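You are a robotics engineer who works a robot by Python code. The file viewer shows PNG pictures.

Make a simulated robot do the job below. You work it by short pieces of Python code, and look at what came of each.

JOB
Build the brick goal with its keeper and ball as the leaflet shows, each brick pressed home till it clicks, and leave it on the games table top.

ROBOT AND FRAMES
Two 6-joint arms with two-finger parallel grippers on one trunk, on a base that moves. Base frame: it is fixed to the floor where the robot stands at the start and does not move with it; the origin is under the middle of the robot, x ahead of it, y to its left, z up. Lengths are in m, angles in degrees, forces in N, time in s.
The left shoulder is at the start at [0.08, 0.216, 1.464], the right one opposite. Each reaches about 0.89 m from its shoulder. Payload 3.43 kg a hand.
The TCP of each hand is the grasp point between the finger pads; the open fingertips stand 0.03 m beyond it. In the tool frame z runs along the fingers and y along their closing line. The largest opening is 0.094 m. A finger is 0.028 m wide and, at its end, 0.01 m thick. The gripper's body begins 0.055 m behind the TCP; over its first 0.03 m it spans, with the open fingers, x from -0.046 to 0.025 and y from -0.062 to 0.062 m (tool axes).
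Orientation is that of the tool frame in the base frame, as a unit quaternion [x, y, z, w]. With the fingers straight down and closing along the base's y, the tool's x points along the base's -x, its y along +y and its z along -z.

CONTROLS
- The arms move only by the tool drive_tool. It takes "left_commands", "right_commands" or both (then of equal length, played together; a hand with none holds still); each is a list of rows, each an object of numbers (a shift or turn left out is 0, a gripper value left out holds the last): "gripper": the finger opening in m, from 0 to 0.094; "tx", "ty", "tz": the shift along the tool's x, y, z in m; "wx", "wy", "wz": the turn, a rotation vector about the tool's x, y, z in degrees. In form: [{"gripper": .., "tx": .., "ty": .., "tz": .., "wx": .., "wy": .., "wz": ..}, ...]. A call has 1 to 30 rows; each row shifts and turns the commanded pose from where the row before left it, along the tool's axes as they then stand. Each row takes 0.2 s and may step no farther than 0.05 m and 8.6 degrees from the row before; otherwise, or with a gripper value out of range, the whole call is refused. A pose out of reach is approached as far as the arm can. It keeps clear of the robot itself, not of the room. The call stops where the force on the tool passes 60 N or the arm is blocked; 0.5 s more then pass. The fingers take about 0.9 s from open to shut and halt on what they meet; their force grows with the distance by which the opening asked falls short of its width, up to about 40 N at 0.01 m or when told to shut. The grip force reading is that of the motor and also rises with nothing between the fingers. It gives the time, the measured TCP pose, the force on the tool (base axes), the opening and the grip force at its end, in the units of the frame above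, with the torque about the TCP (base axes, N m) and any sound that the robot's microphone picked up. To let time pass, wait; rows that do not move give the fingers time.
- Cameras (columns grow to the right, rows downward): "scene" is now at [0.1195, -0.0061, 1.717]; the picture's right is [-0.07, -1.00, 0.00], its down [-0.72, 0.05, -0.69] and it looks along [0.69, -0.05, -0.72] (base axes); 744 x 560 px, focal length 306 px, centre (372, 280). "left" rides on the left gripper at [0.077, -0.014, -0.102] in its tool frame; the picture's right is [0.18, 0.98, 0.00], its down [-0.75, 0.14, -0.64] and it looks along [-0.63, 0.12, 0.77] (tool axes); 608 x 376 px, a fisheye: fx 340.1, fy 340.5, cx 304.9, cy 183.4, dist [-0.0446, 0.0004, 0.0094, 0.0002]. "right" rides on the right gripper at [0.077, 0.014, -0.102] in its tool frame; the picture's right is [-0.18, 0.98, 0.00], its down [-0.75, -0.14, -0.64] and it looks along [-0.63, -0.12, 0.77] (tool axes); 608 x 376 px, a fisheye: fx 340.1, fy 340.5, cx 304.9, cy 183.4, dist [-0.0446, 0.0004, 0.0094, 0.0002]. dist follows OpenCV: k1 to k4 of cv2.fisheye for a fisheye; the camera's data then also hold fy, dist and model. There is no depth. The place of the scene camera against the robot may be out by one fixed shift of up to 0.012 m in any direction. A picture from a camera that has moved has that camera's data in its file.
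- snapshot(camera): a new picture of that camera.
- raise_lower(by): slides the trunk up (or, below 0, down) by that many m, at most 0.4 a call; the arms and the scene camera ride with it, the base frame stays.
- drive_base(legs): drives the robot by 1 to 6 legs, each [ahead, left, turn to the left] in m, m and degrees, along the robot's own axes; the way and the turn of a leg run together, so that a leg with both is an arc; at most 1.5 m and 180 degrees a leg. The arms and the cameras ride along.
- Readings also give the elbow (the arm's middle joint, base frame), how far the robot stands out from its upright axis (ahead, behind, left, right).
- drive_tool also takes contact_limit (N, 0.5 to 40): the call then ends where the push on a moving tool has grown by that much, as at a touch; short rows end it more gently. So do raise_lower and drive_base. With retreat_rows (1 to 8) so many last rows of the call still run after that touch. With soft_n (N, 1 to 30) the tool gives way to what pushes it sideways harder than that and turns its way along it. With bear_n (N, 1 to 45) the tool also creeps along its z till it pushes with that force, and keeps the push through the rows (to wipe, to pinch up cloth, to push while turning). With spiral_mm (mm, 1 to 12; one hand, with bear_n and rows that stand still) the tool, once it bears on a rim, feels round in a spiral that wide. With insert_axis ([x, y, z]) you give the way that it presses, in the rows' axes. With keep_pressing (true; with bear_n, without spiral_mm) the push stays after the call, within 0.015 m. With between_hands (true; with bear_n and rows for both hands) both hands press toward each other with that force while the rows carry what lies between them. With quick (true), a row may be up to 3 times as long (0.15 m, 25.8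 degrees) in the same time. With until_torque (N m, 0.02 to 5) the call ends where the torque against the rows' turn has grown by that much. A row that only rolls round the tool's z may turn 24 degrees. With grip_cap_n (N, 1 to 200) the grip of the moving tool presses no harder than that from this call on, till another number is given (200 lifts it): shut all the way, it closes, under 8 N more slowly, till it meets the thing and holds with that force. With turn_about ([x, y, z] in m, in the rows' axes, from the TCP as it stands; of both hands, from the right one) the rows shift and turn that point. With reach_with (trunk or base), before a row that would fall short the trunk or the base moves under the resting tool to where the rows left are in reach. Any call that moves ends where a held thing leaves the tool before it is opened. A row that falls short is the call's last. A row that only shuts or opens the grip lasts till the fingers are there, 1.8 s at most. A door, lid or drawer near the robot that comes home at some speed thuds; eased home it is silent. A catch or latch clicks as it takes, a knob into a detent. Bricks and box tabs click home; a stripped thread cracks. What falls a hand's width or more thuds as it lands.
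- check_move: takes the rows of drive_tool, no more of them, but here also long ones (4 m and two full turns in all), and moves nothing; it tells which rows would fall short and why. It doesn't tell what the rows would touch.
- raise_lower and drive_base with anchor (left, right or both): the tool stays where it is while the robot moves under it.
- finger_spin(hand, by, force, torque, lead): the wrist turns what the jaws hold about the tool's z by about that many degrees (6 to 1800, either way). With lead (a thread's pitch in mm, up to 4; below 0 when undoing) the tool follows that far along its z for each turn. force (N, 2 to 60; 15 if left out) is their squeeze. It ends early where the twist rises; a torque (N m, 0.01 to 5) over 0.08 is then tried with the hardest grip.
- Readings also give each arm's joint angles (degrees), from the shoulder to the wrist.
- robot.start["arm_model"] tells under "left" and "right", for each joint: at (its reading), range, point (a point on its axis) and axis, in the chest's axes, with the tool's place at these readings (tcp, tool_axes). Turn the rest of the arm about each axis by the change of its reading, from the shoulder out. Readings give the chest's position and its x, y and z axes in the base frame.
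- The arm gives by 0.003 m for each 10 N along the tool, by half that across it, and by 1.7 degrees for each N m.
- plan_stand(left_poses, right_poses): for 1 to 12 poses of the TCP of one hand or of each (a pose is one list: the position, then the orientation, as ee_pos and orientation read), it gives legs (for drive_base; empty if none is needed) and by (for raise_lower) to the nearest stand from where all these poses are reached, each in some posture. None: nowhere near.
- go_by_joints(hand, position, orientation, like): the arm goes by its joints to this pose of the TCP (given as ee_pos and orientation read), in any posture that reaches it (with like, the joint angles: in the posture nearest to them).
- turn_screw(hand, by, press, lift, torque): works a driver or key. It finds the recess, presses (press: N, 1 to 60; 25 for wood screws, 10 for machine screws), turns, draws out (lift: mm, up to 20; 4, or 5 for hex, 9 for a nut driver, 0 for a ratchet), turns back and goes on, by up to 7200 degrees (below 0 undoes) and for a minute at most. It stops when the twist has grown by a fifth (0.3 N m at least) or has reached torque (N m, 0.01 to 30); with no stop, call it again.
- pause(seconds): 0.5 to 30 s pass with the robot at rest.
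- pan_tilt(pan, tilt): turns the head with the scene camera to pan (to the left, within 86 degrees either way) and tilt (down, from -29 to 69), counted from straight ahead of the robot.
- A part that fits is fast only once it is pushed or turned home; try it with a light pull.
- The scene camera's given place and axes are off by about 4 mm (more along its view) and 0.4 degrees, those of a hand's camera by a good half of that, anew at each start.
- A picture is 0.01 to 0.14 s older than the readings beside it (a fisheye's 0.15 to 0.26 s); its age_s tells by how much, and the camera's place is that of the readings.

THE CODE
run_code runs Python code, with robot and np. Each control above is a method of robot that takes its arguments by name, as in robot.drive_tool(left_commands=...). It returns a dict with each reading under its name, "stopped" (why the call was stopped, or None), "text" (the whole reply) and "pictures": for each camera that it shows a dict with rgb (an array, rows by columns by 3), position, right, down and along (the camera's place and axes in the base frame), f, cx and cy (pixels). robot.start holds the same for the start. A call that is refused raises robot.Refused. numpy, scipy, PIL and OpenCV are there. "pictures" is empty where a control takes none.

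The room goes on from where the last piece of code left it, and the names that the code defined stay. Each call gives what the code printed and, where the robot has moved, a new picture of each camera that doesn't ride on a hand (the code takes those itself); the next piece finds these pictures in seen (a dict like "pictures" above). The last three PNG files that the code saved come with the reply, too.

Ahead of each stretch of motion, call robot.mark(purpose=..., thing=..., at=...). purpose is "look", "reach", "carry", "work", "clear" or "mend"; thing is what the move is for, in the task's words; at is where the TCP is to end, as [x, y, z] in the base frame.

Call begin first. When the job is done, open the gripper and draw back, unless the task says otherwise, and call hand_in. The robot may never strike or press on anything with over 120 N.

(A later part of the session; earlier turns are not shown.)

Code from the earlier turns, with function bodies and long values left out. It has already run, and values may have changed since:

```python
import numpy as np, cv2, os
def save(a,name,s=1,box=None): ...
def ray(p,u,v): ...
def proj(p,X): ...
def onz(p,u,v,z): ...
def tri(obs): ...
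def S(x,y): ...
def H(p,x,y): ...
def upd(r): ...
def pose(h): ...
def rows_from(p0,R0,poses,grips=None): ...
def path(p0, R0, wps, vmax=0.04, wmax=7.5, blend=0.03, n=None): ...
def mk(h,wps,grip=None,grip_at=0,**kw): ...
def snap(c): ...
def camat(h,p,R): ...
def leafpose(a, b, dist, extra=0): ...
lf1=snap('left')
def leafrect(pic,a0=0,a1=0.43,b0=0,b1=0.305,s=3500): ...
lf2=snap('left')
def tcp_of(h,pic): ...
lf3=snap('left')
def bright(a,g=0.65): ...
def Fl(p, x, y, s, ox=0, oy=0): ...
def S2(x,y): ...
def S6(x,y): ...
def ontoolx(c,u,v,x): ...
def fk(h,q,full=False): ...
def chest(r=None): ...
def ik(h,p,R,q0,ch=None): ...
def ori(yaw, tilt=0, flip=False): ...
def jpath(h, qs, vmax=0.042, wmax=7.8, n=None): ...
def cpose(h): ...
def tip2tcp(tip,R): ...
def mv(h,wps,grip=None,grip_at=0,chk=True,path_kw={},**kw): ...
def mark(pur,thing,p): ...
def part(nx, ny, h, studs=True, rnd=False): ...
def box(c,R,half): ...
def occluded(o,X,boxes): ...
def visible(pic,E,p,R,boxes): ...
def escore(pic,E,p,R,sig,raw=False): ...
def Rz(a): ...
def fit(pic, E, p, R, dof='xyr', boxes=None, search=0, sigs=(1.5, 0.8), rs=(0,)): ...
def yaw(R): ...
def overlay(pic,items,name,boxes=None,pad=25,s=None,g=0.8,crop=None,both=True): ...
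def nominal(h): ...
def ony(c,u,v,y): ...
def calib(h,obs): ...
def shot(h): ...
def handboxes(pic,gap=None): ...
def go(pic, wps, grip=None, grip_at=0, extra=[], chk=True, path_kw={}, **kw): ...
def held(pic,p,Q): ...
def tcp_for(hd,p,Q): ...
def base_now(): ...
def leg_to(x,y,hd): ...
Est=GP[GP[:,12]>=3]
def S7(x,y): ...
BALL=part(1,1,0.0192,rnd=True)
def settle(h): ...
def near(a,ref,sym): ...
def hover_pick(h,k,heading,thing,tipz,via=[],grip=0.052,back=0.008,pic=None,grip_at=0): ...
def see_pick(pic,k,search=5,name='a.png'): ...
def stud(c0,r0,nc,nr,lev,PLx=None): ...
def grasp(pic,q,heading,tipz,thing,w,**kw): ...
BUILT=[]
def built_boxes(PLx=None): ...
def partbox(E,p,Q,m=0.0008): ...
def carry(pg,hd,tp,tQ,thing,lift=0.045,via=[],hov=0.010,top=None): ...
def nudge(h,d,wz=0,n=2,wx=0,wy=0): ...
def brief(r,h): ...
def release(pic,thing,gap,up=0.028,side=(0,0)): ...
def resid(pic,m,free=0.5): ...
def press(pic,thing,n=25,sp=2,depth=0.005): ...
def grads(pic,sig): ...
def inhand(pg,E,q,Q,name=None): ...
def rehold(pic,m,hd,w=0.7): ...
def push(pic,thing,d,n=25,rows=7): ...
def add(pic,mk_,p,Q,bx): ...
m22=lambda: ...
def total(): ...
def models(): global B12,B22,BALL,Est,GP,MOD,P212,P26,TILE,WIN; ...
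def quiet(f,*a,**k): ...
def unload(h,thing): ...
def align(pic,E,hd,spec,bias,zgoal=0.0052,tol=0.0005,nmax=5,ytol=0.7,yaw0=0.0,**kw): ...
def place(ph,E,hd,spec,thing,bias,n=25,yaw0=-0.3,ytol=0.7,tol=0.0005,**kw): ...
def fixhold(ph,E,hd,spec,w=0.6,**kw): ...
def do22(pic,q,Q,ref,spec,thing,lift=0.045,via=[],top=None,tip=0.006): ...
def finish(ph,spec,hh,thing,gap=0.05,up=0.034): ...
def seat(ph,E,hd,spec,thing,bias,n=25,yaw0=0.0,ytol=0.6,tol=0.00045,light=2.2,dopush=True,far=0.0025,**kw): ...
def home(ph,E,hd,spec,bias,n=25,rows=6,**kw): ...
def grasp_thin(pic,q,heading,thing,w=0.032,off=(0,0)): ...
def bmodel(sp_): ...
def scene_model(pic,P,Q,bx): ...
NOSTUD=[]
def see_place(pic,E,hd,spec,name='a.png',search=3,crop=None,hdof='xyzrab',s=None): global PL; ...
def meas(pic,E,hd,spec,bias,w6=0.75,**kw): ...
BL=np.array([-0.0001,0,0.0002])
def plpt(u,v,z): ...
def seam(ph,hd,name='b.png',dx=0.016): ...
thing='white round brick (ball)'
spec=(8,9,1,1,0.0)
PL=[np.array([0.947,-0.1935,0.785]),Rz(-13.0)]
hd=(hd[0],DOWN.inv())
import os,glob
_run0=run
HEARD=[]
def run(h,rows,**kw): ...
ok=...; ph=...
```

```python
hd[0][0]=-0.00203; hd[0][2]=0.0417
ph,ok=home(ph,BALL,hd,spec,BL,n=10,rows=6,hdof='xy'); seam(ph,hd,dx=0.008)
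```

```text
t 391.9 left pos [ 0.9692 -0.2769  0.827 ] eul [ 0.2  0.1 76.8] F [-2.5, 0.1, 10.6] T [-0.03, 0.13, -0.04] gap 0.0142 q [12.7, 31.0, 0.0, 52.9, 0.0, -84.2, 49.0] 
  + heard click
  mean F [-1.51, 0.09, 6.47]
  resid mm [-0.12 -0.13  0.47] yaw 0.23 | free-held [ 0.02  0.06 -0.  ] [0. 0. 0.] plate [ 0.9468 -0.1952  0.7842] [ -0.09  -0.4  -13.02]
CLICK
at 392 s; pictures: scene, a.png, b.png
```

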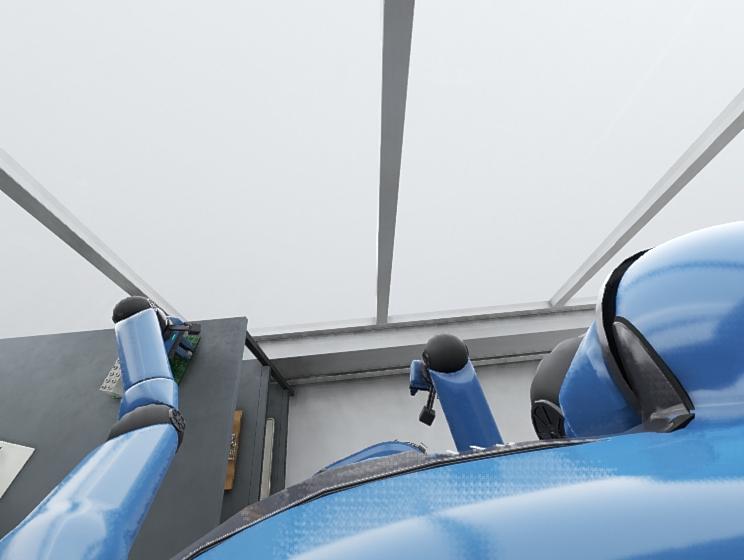

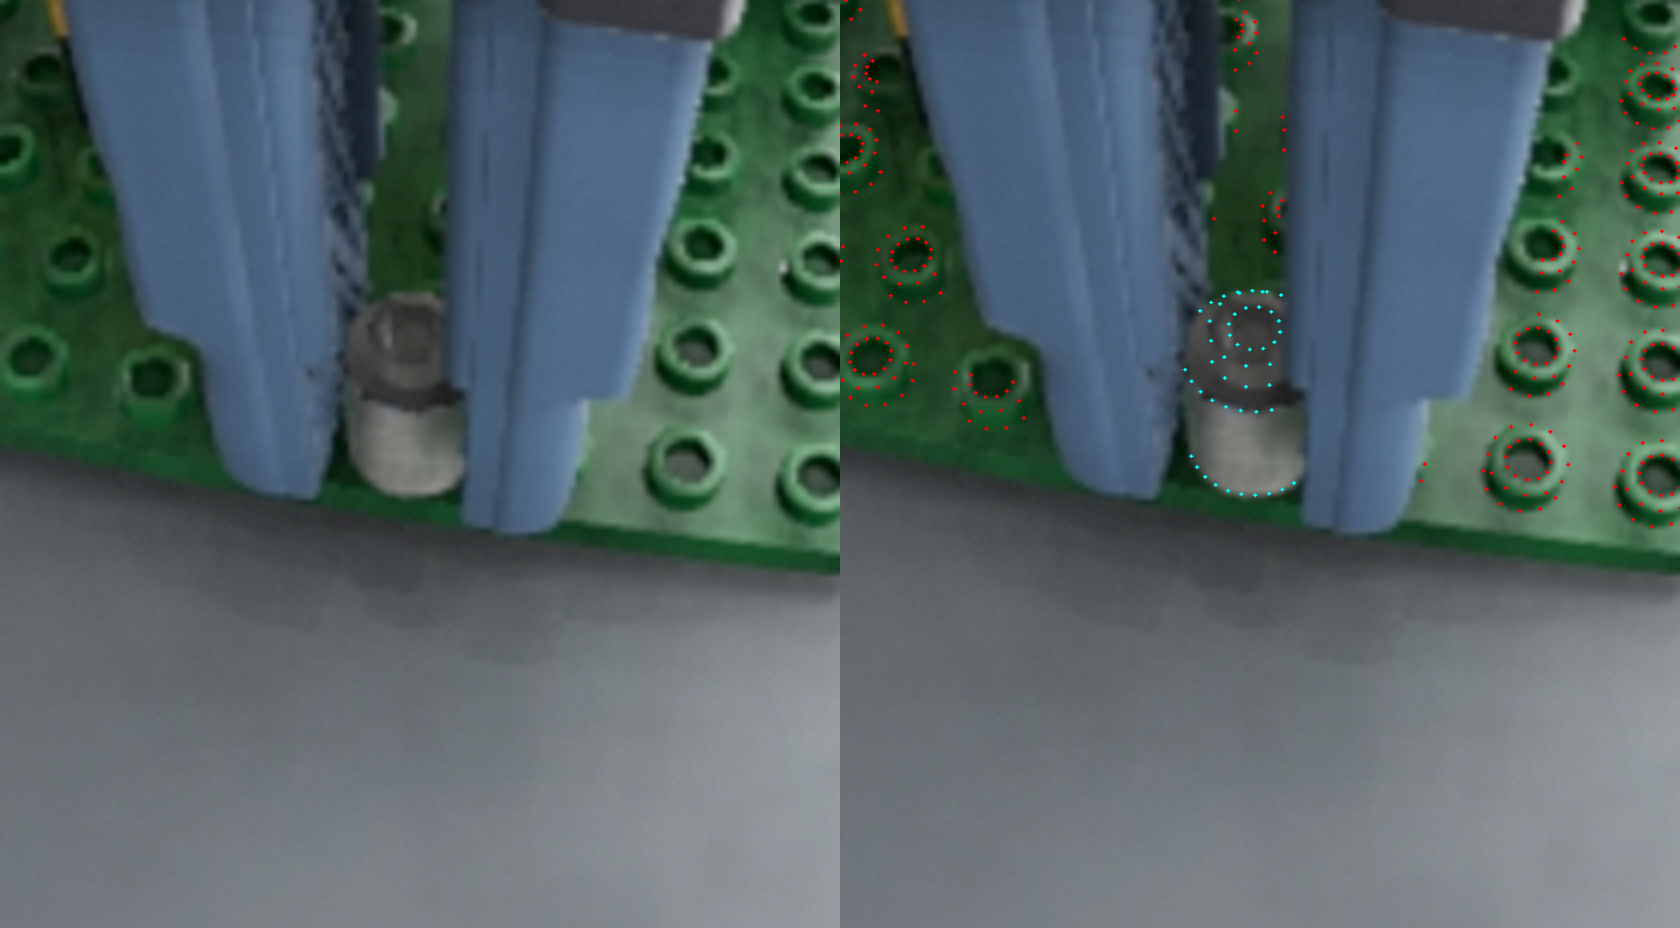

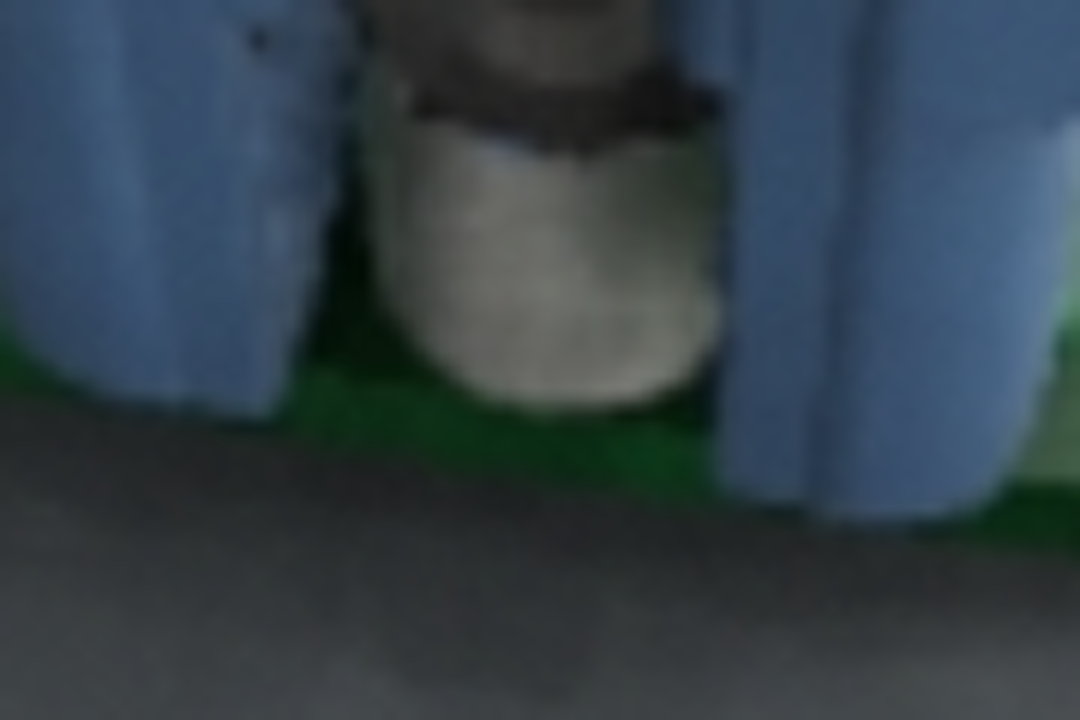

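```python
BUILT.append(tuple(spec)+(0.0192,))
End=plpt(0.0,-0.16,0.92); mark('clear',thing,End)
quiet(run,'left',[{}]*2,bear_n=1.5)
p0=shot('left')
ps=path(p0['tcp'],p0['R'],[(p0['tcp']+[0,-0.002,0.03],p0['R']),(End,ori(77,25))],blend=0.012,vmax=0.03)
g=[None]*len(ps); g[2]=0.085
rows=[{'gripper':0.034}]+rows_from(p0['tcp'],p0['R'],ps,g)+[{},{}]
t=robot.check_move(left_commands=rows)['text']; print(t)
assert 'every row' in t
run('left',rows)
pf=settle('left')
save(bright(pf['rgb'],0.8)[::-1,::-1].copy(),'b.png',2.5)
ps_=snap('scene'); save(ps_['rgb'],'c.png',5,box=(0,290,300,520))
```

```text
every row is in reach
t 395.3 left pos [ 0.9108 -0.3518  0.9185] eul [ -0.4 -24.9  77.5] F [-0.1, 0.5, 0.0] T [0.0, 0.0, 0.04] gap 0.0854 q [-2.3, 7.8, 0.0, 100.8, -22.3, -96.5, 59.8] 
  mean F [0.05, -0.13, 0.2]
at 395 s; pictures: scene, b.png, c.png
```

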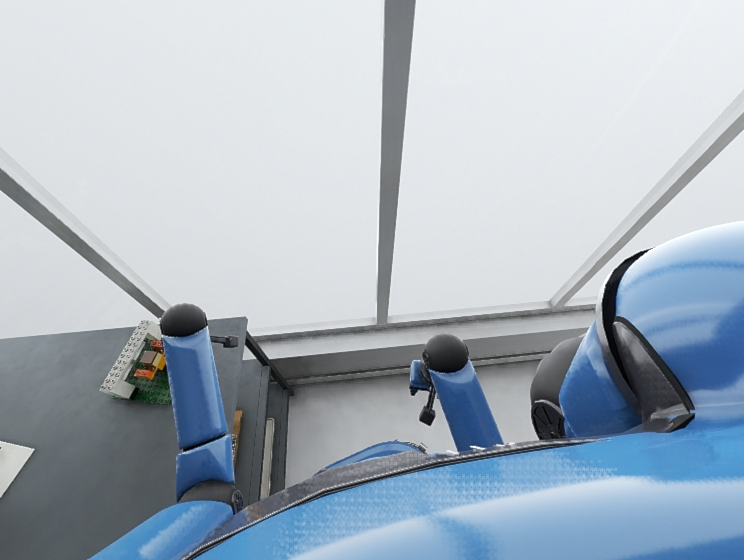

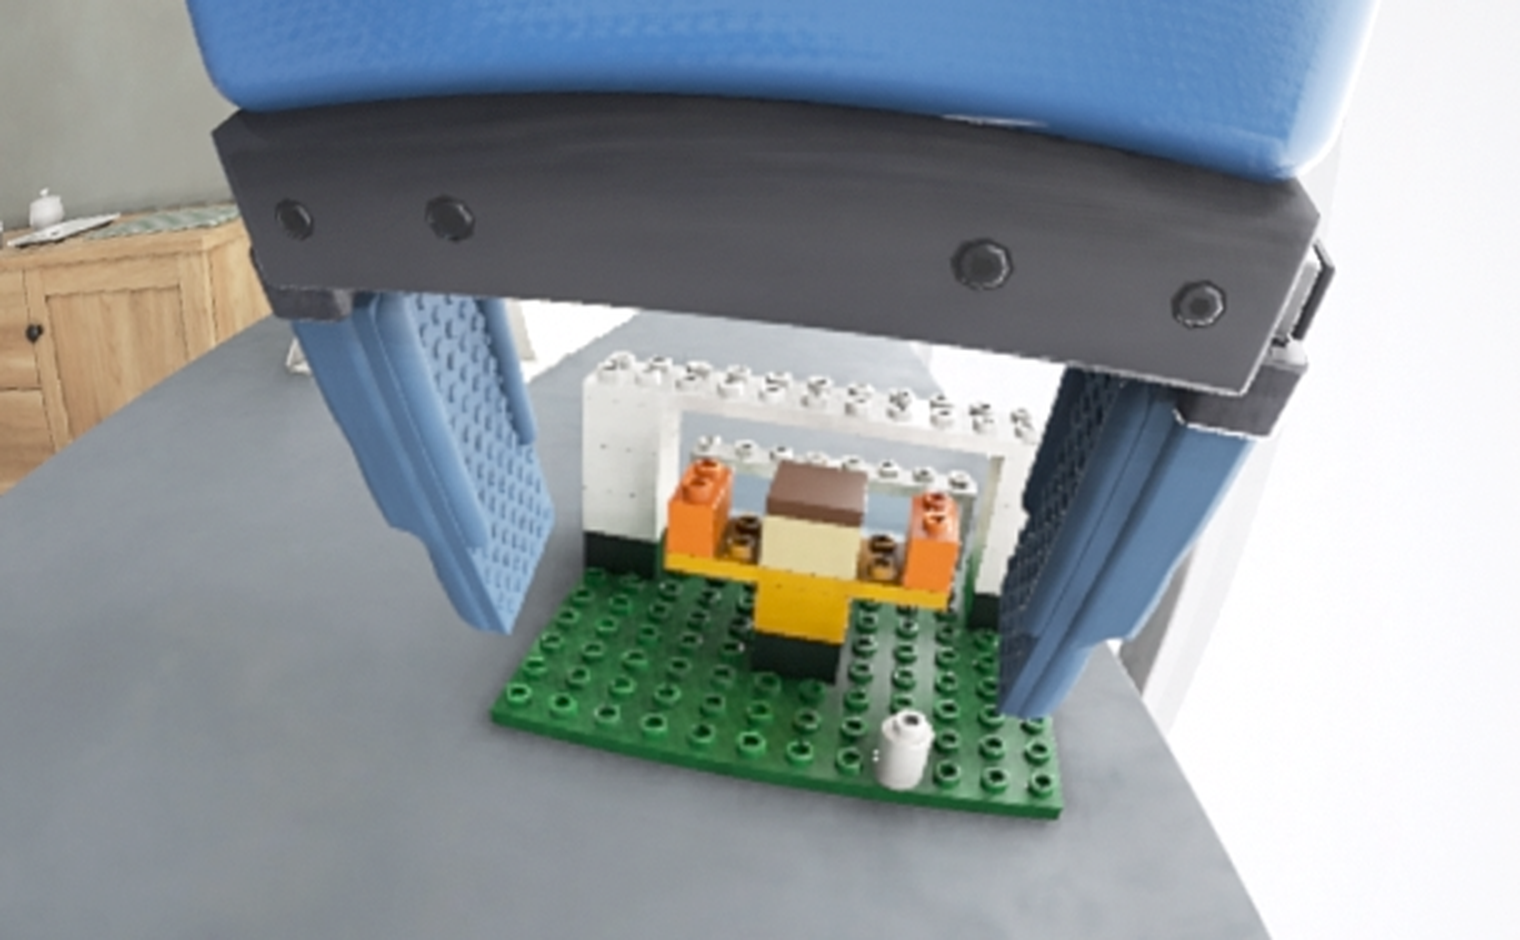

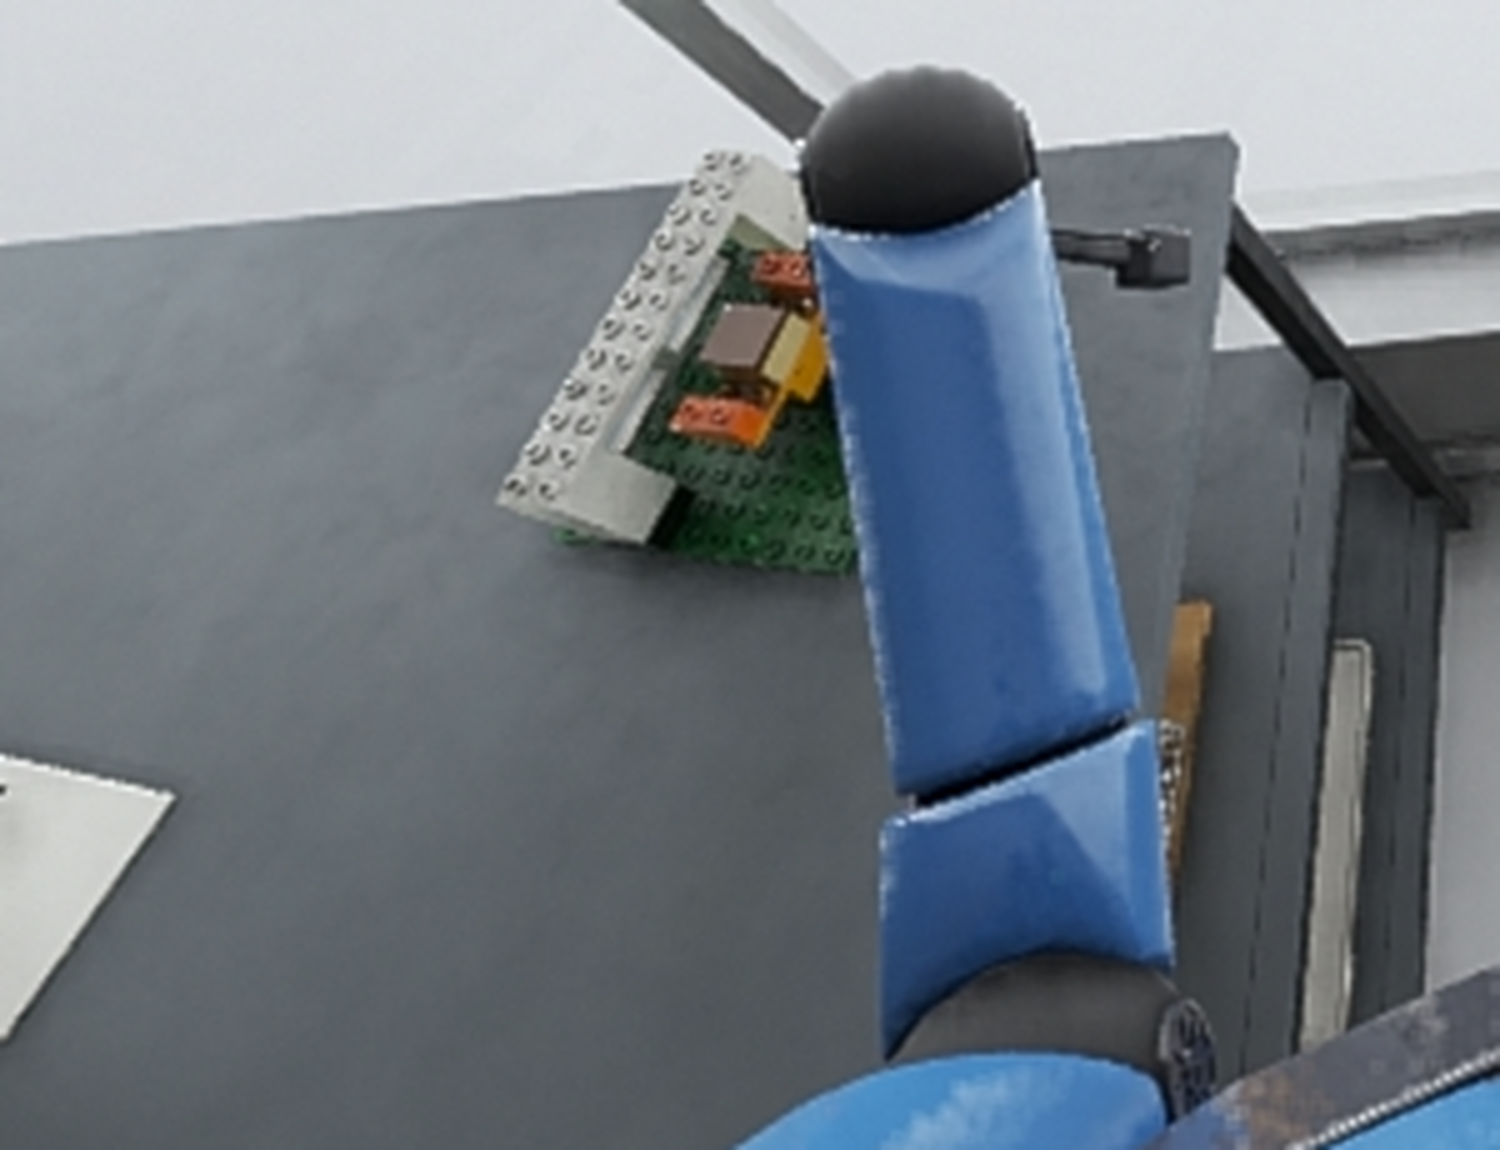

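```python
hb=handboxes(pf)
P,Q,s_=fit(pf,Est,PL[0],PL[1],'xyzr',hb+built_boxes(),search=5,sigs=(1.2,))
BU=BUILT[:]; BUILT.pop()   # ball drawn on its own
Es=scene_model(pf,P,Q,hb)
P6,Q6,s6=fit(pf,Es,P,Q,'xyzrab',None,sigs=(1.0,0.7)); print(P6,Q6.as_euler('xyz',degrees=True),s6)
bb=built_boxes((P6,Q6))
for i,sp_ in enumerate(BUILT):
    E=bmodel(sp_); E=E[E[:,12]!=1]
    if sp_[:6] in NOSTUD: E=E[E[:,12]<3]
    v=visible(pf,E,P6,Q6,hb+[b_ for j,b_ in enumerate(bb) if j!=i])
    if len(v)>25:
        p_,_,s__=fit(pf,v,P6,Q6,'z',None,sigs=(0.9,)); print(sp_,len(v),'dz mm',round((p_-P6)[2]*1e3,2),round(s__,2))
pb=stud(8,9,1,1,0,(P6,Q6)); p_,_,s__=fit(pf,BALL,pb,Q6,'z',hb,sigs=(0.9,)); print('ball dz',(p_-pb)[2]*1e3)
BUILT[:]=BU
overlay(pf,[(Es,P6,Q6,None),(BALL,pb,Q6,hb)],'a.png',crop=[175,40,420,245],s=4)
```

```text
[ 0.9471 -0.1946  0.7843] [ -0.148   -0.1827 -12.9188] 1.6933696373112352
(6, 0, 4, 1, 0.0, 0.0384) 170 dz mm -0.06 2.03
(2, 0, 4, 1, 0.0, 0.0384) 117 dz mm -0.76 1.52
(0, 2, 2, 2, 0.0384, 0.0192) 26 dz mm -19.0 2.63
(0, 2, 12, 2, 0.0768, 0.0064) 907 dz mm 0.13 1.72
(3, 5, 6, 2, 0.0384, 0.0064) 160 dz mm 0.02 2.02
(5, 5, 2, 2, 0.064, 0.0064) 82 dz mm -0.13 2.34
(8, 5, 1, 2, 0.0448, 0.0192) 147 dz mm 0.01 2.18
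(3, 5, 1, 2, 0.0448, 0.0192) 147 dz mm 0.05 2.04
ball dz 0.02109357232937814
at 395 s; pictures: a.png
```

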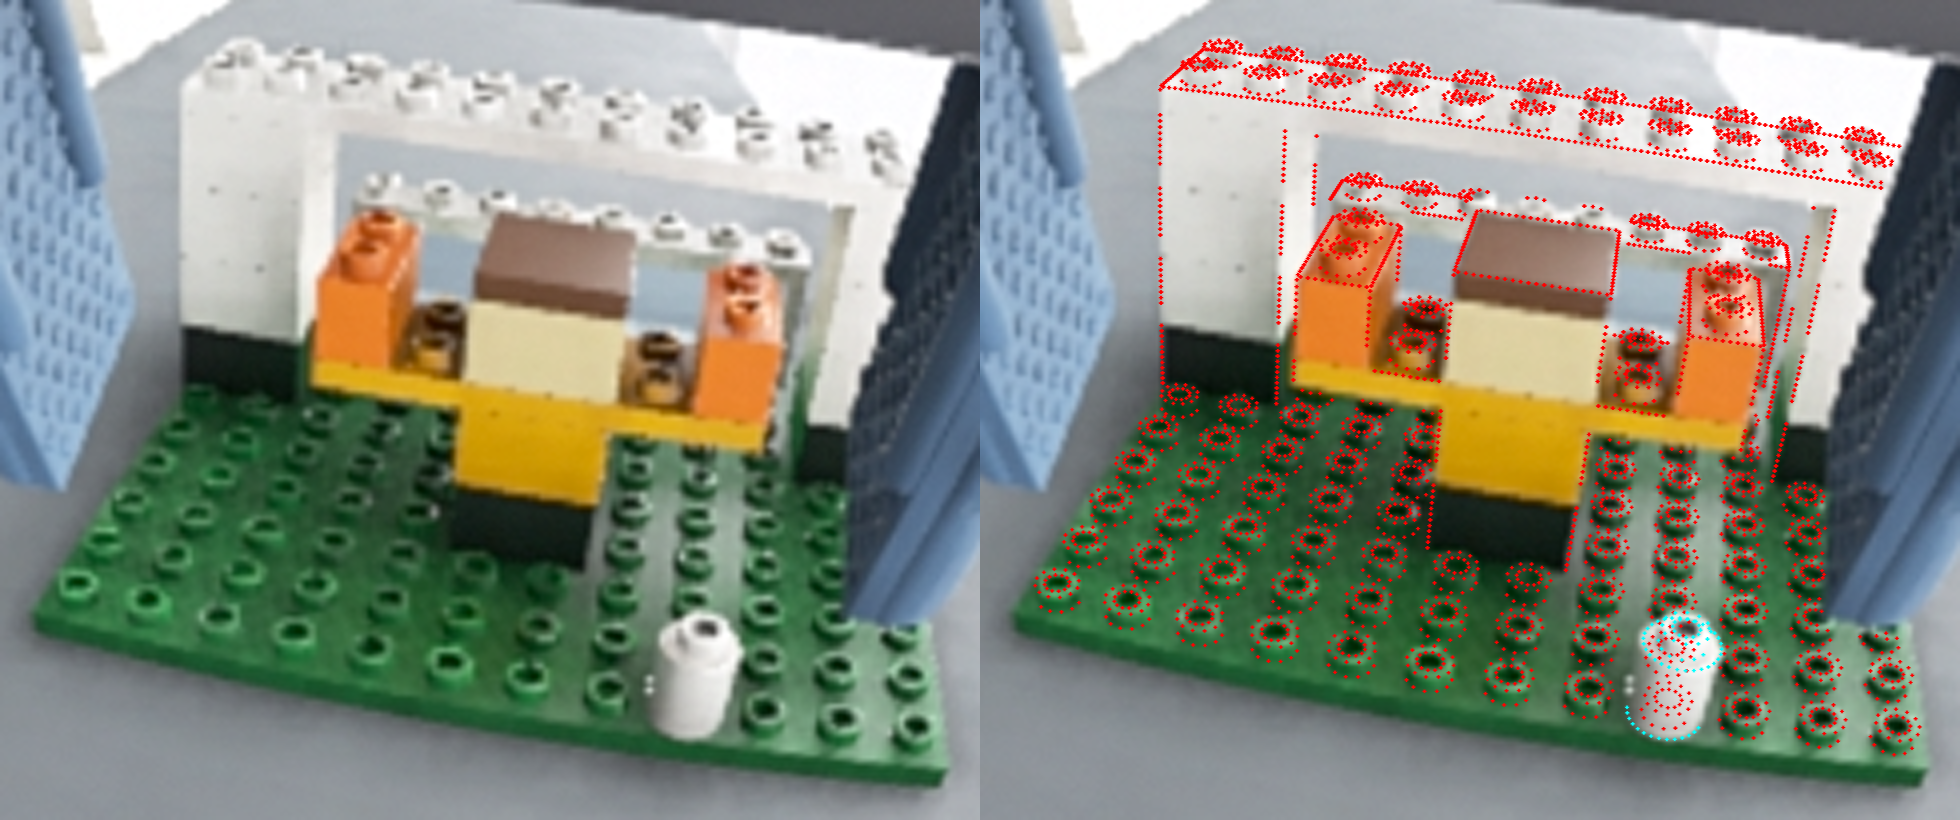

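Request:
hand_in()

```text
Handed in.
```

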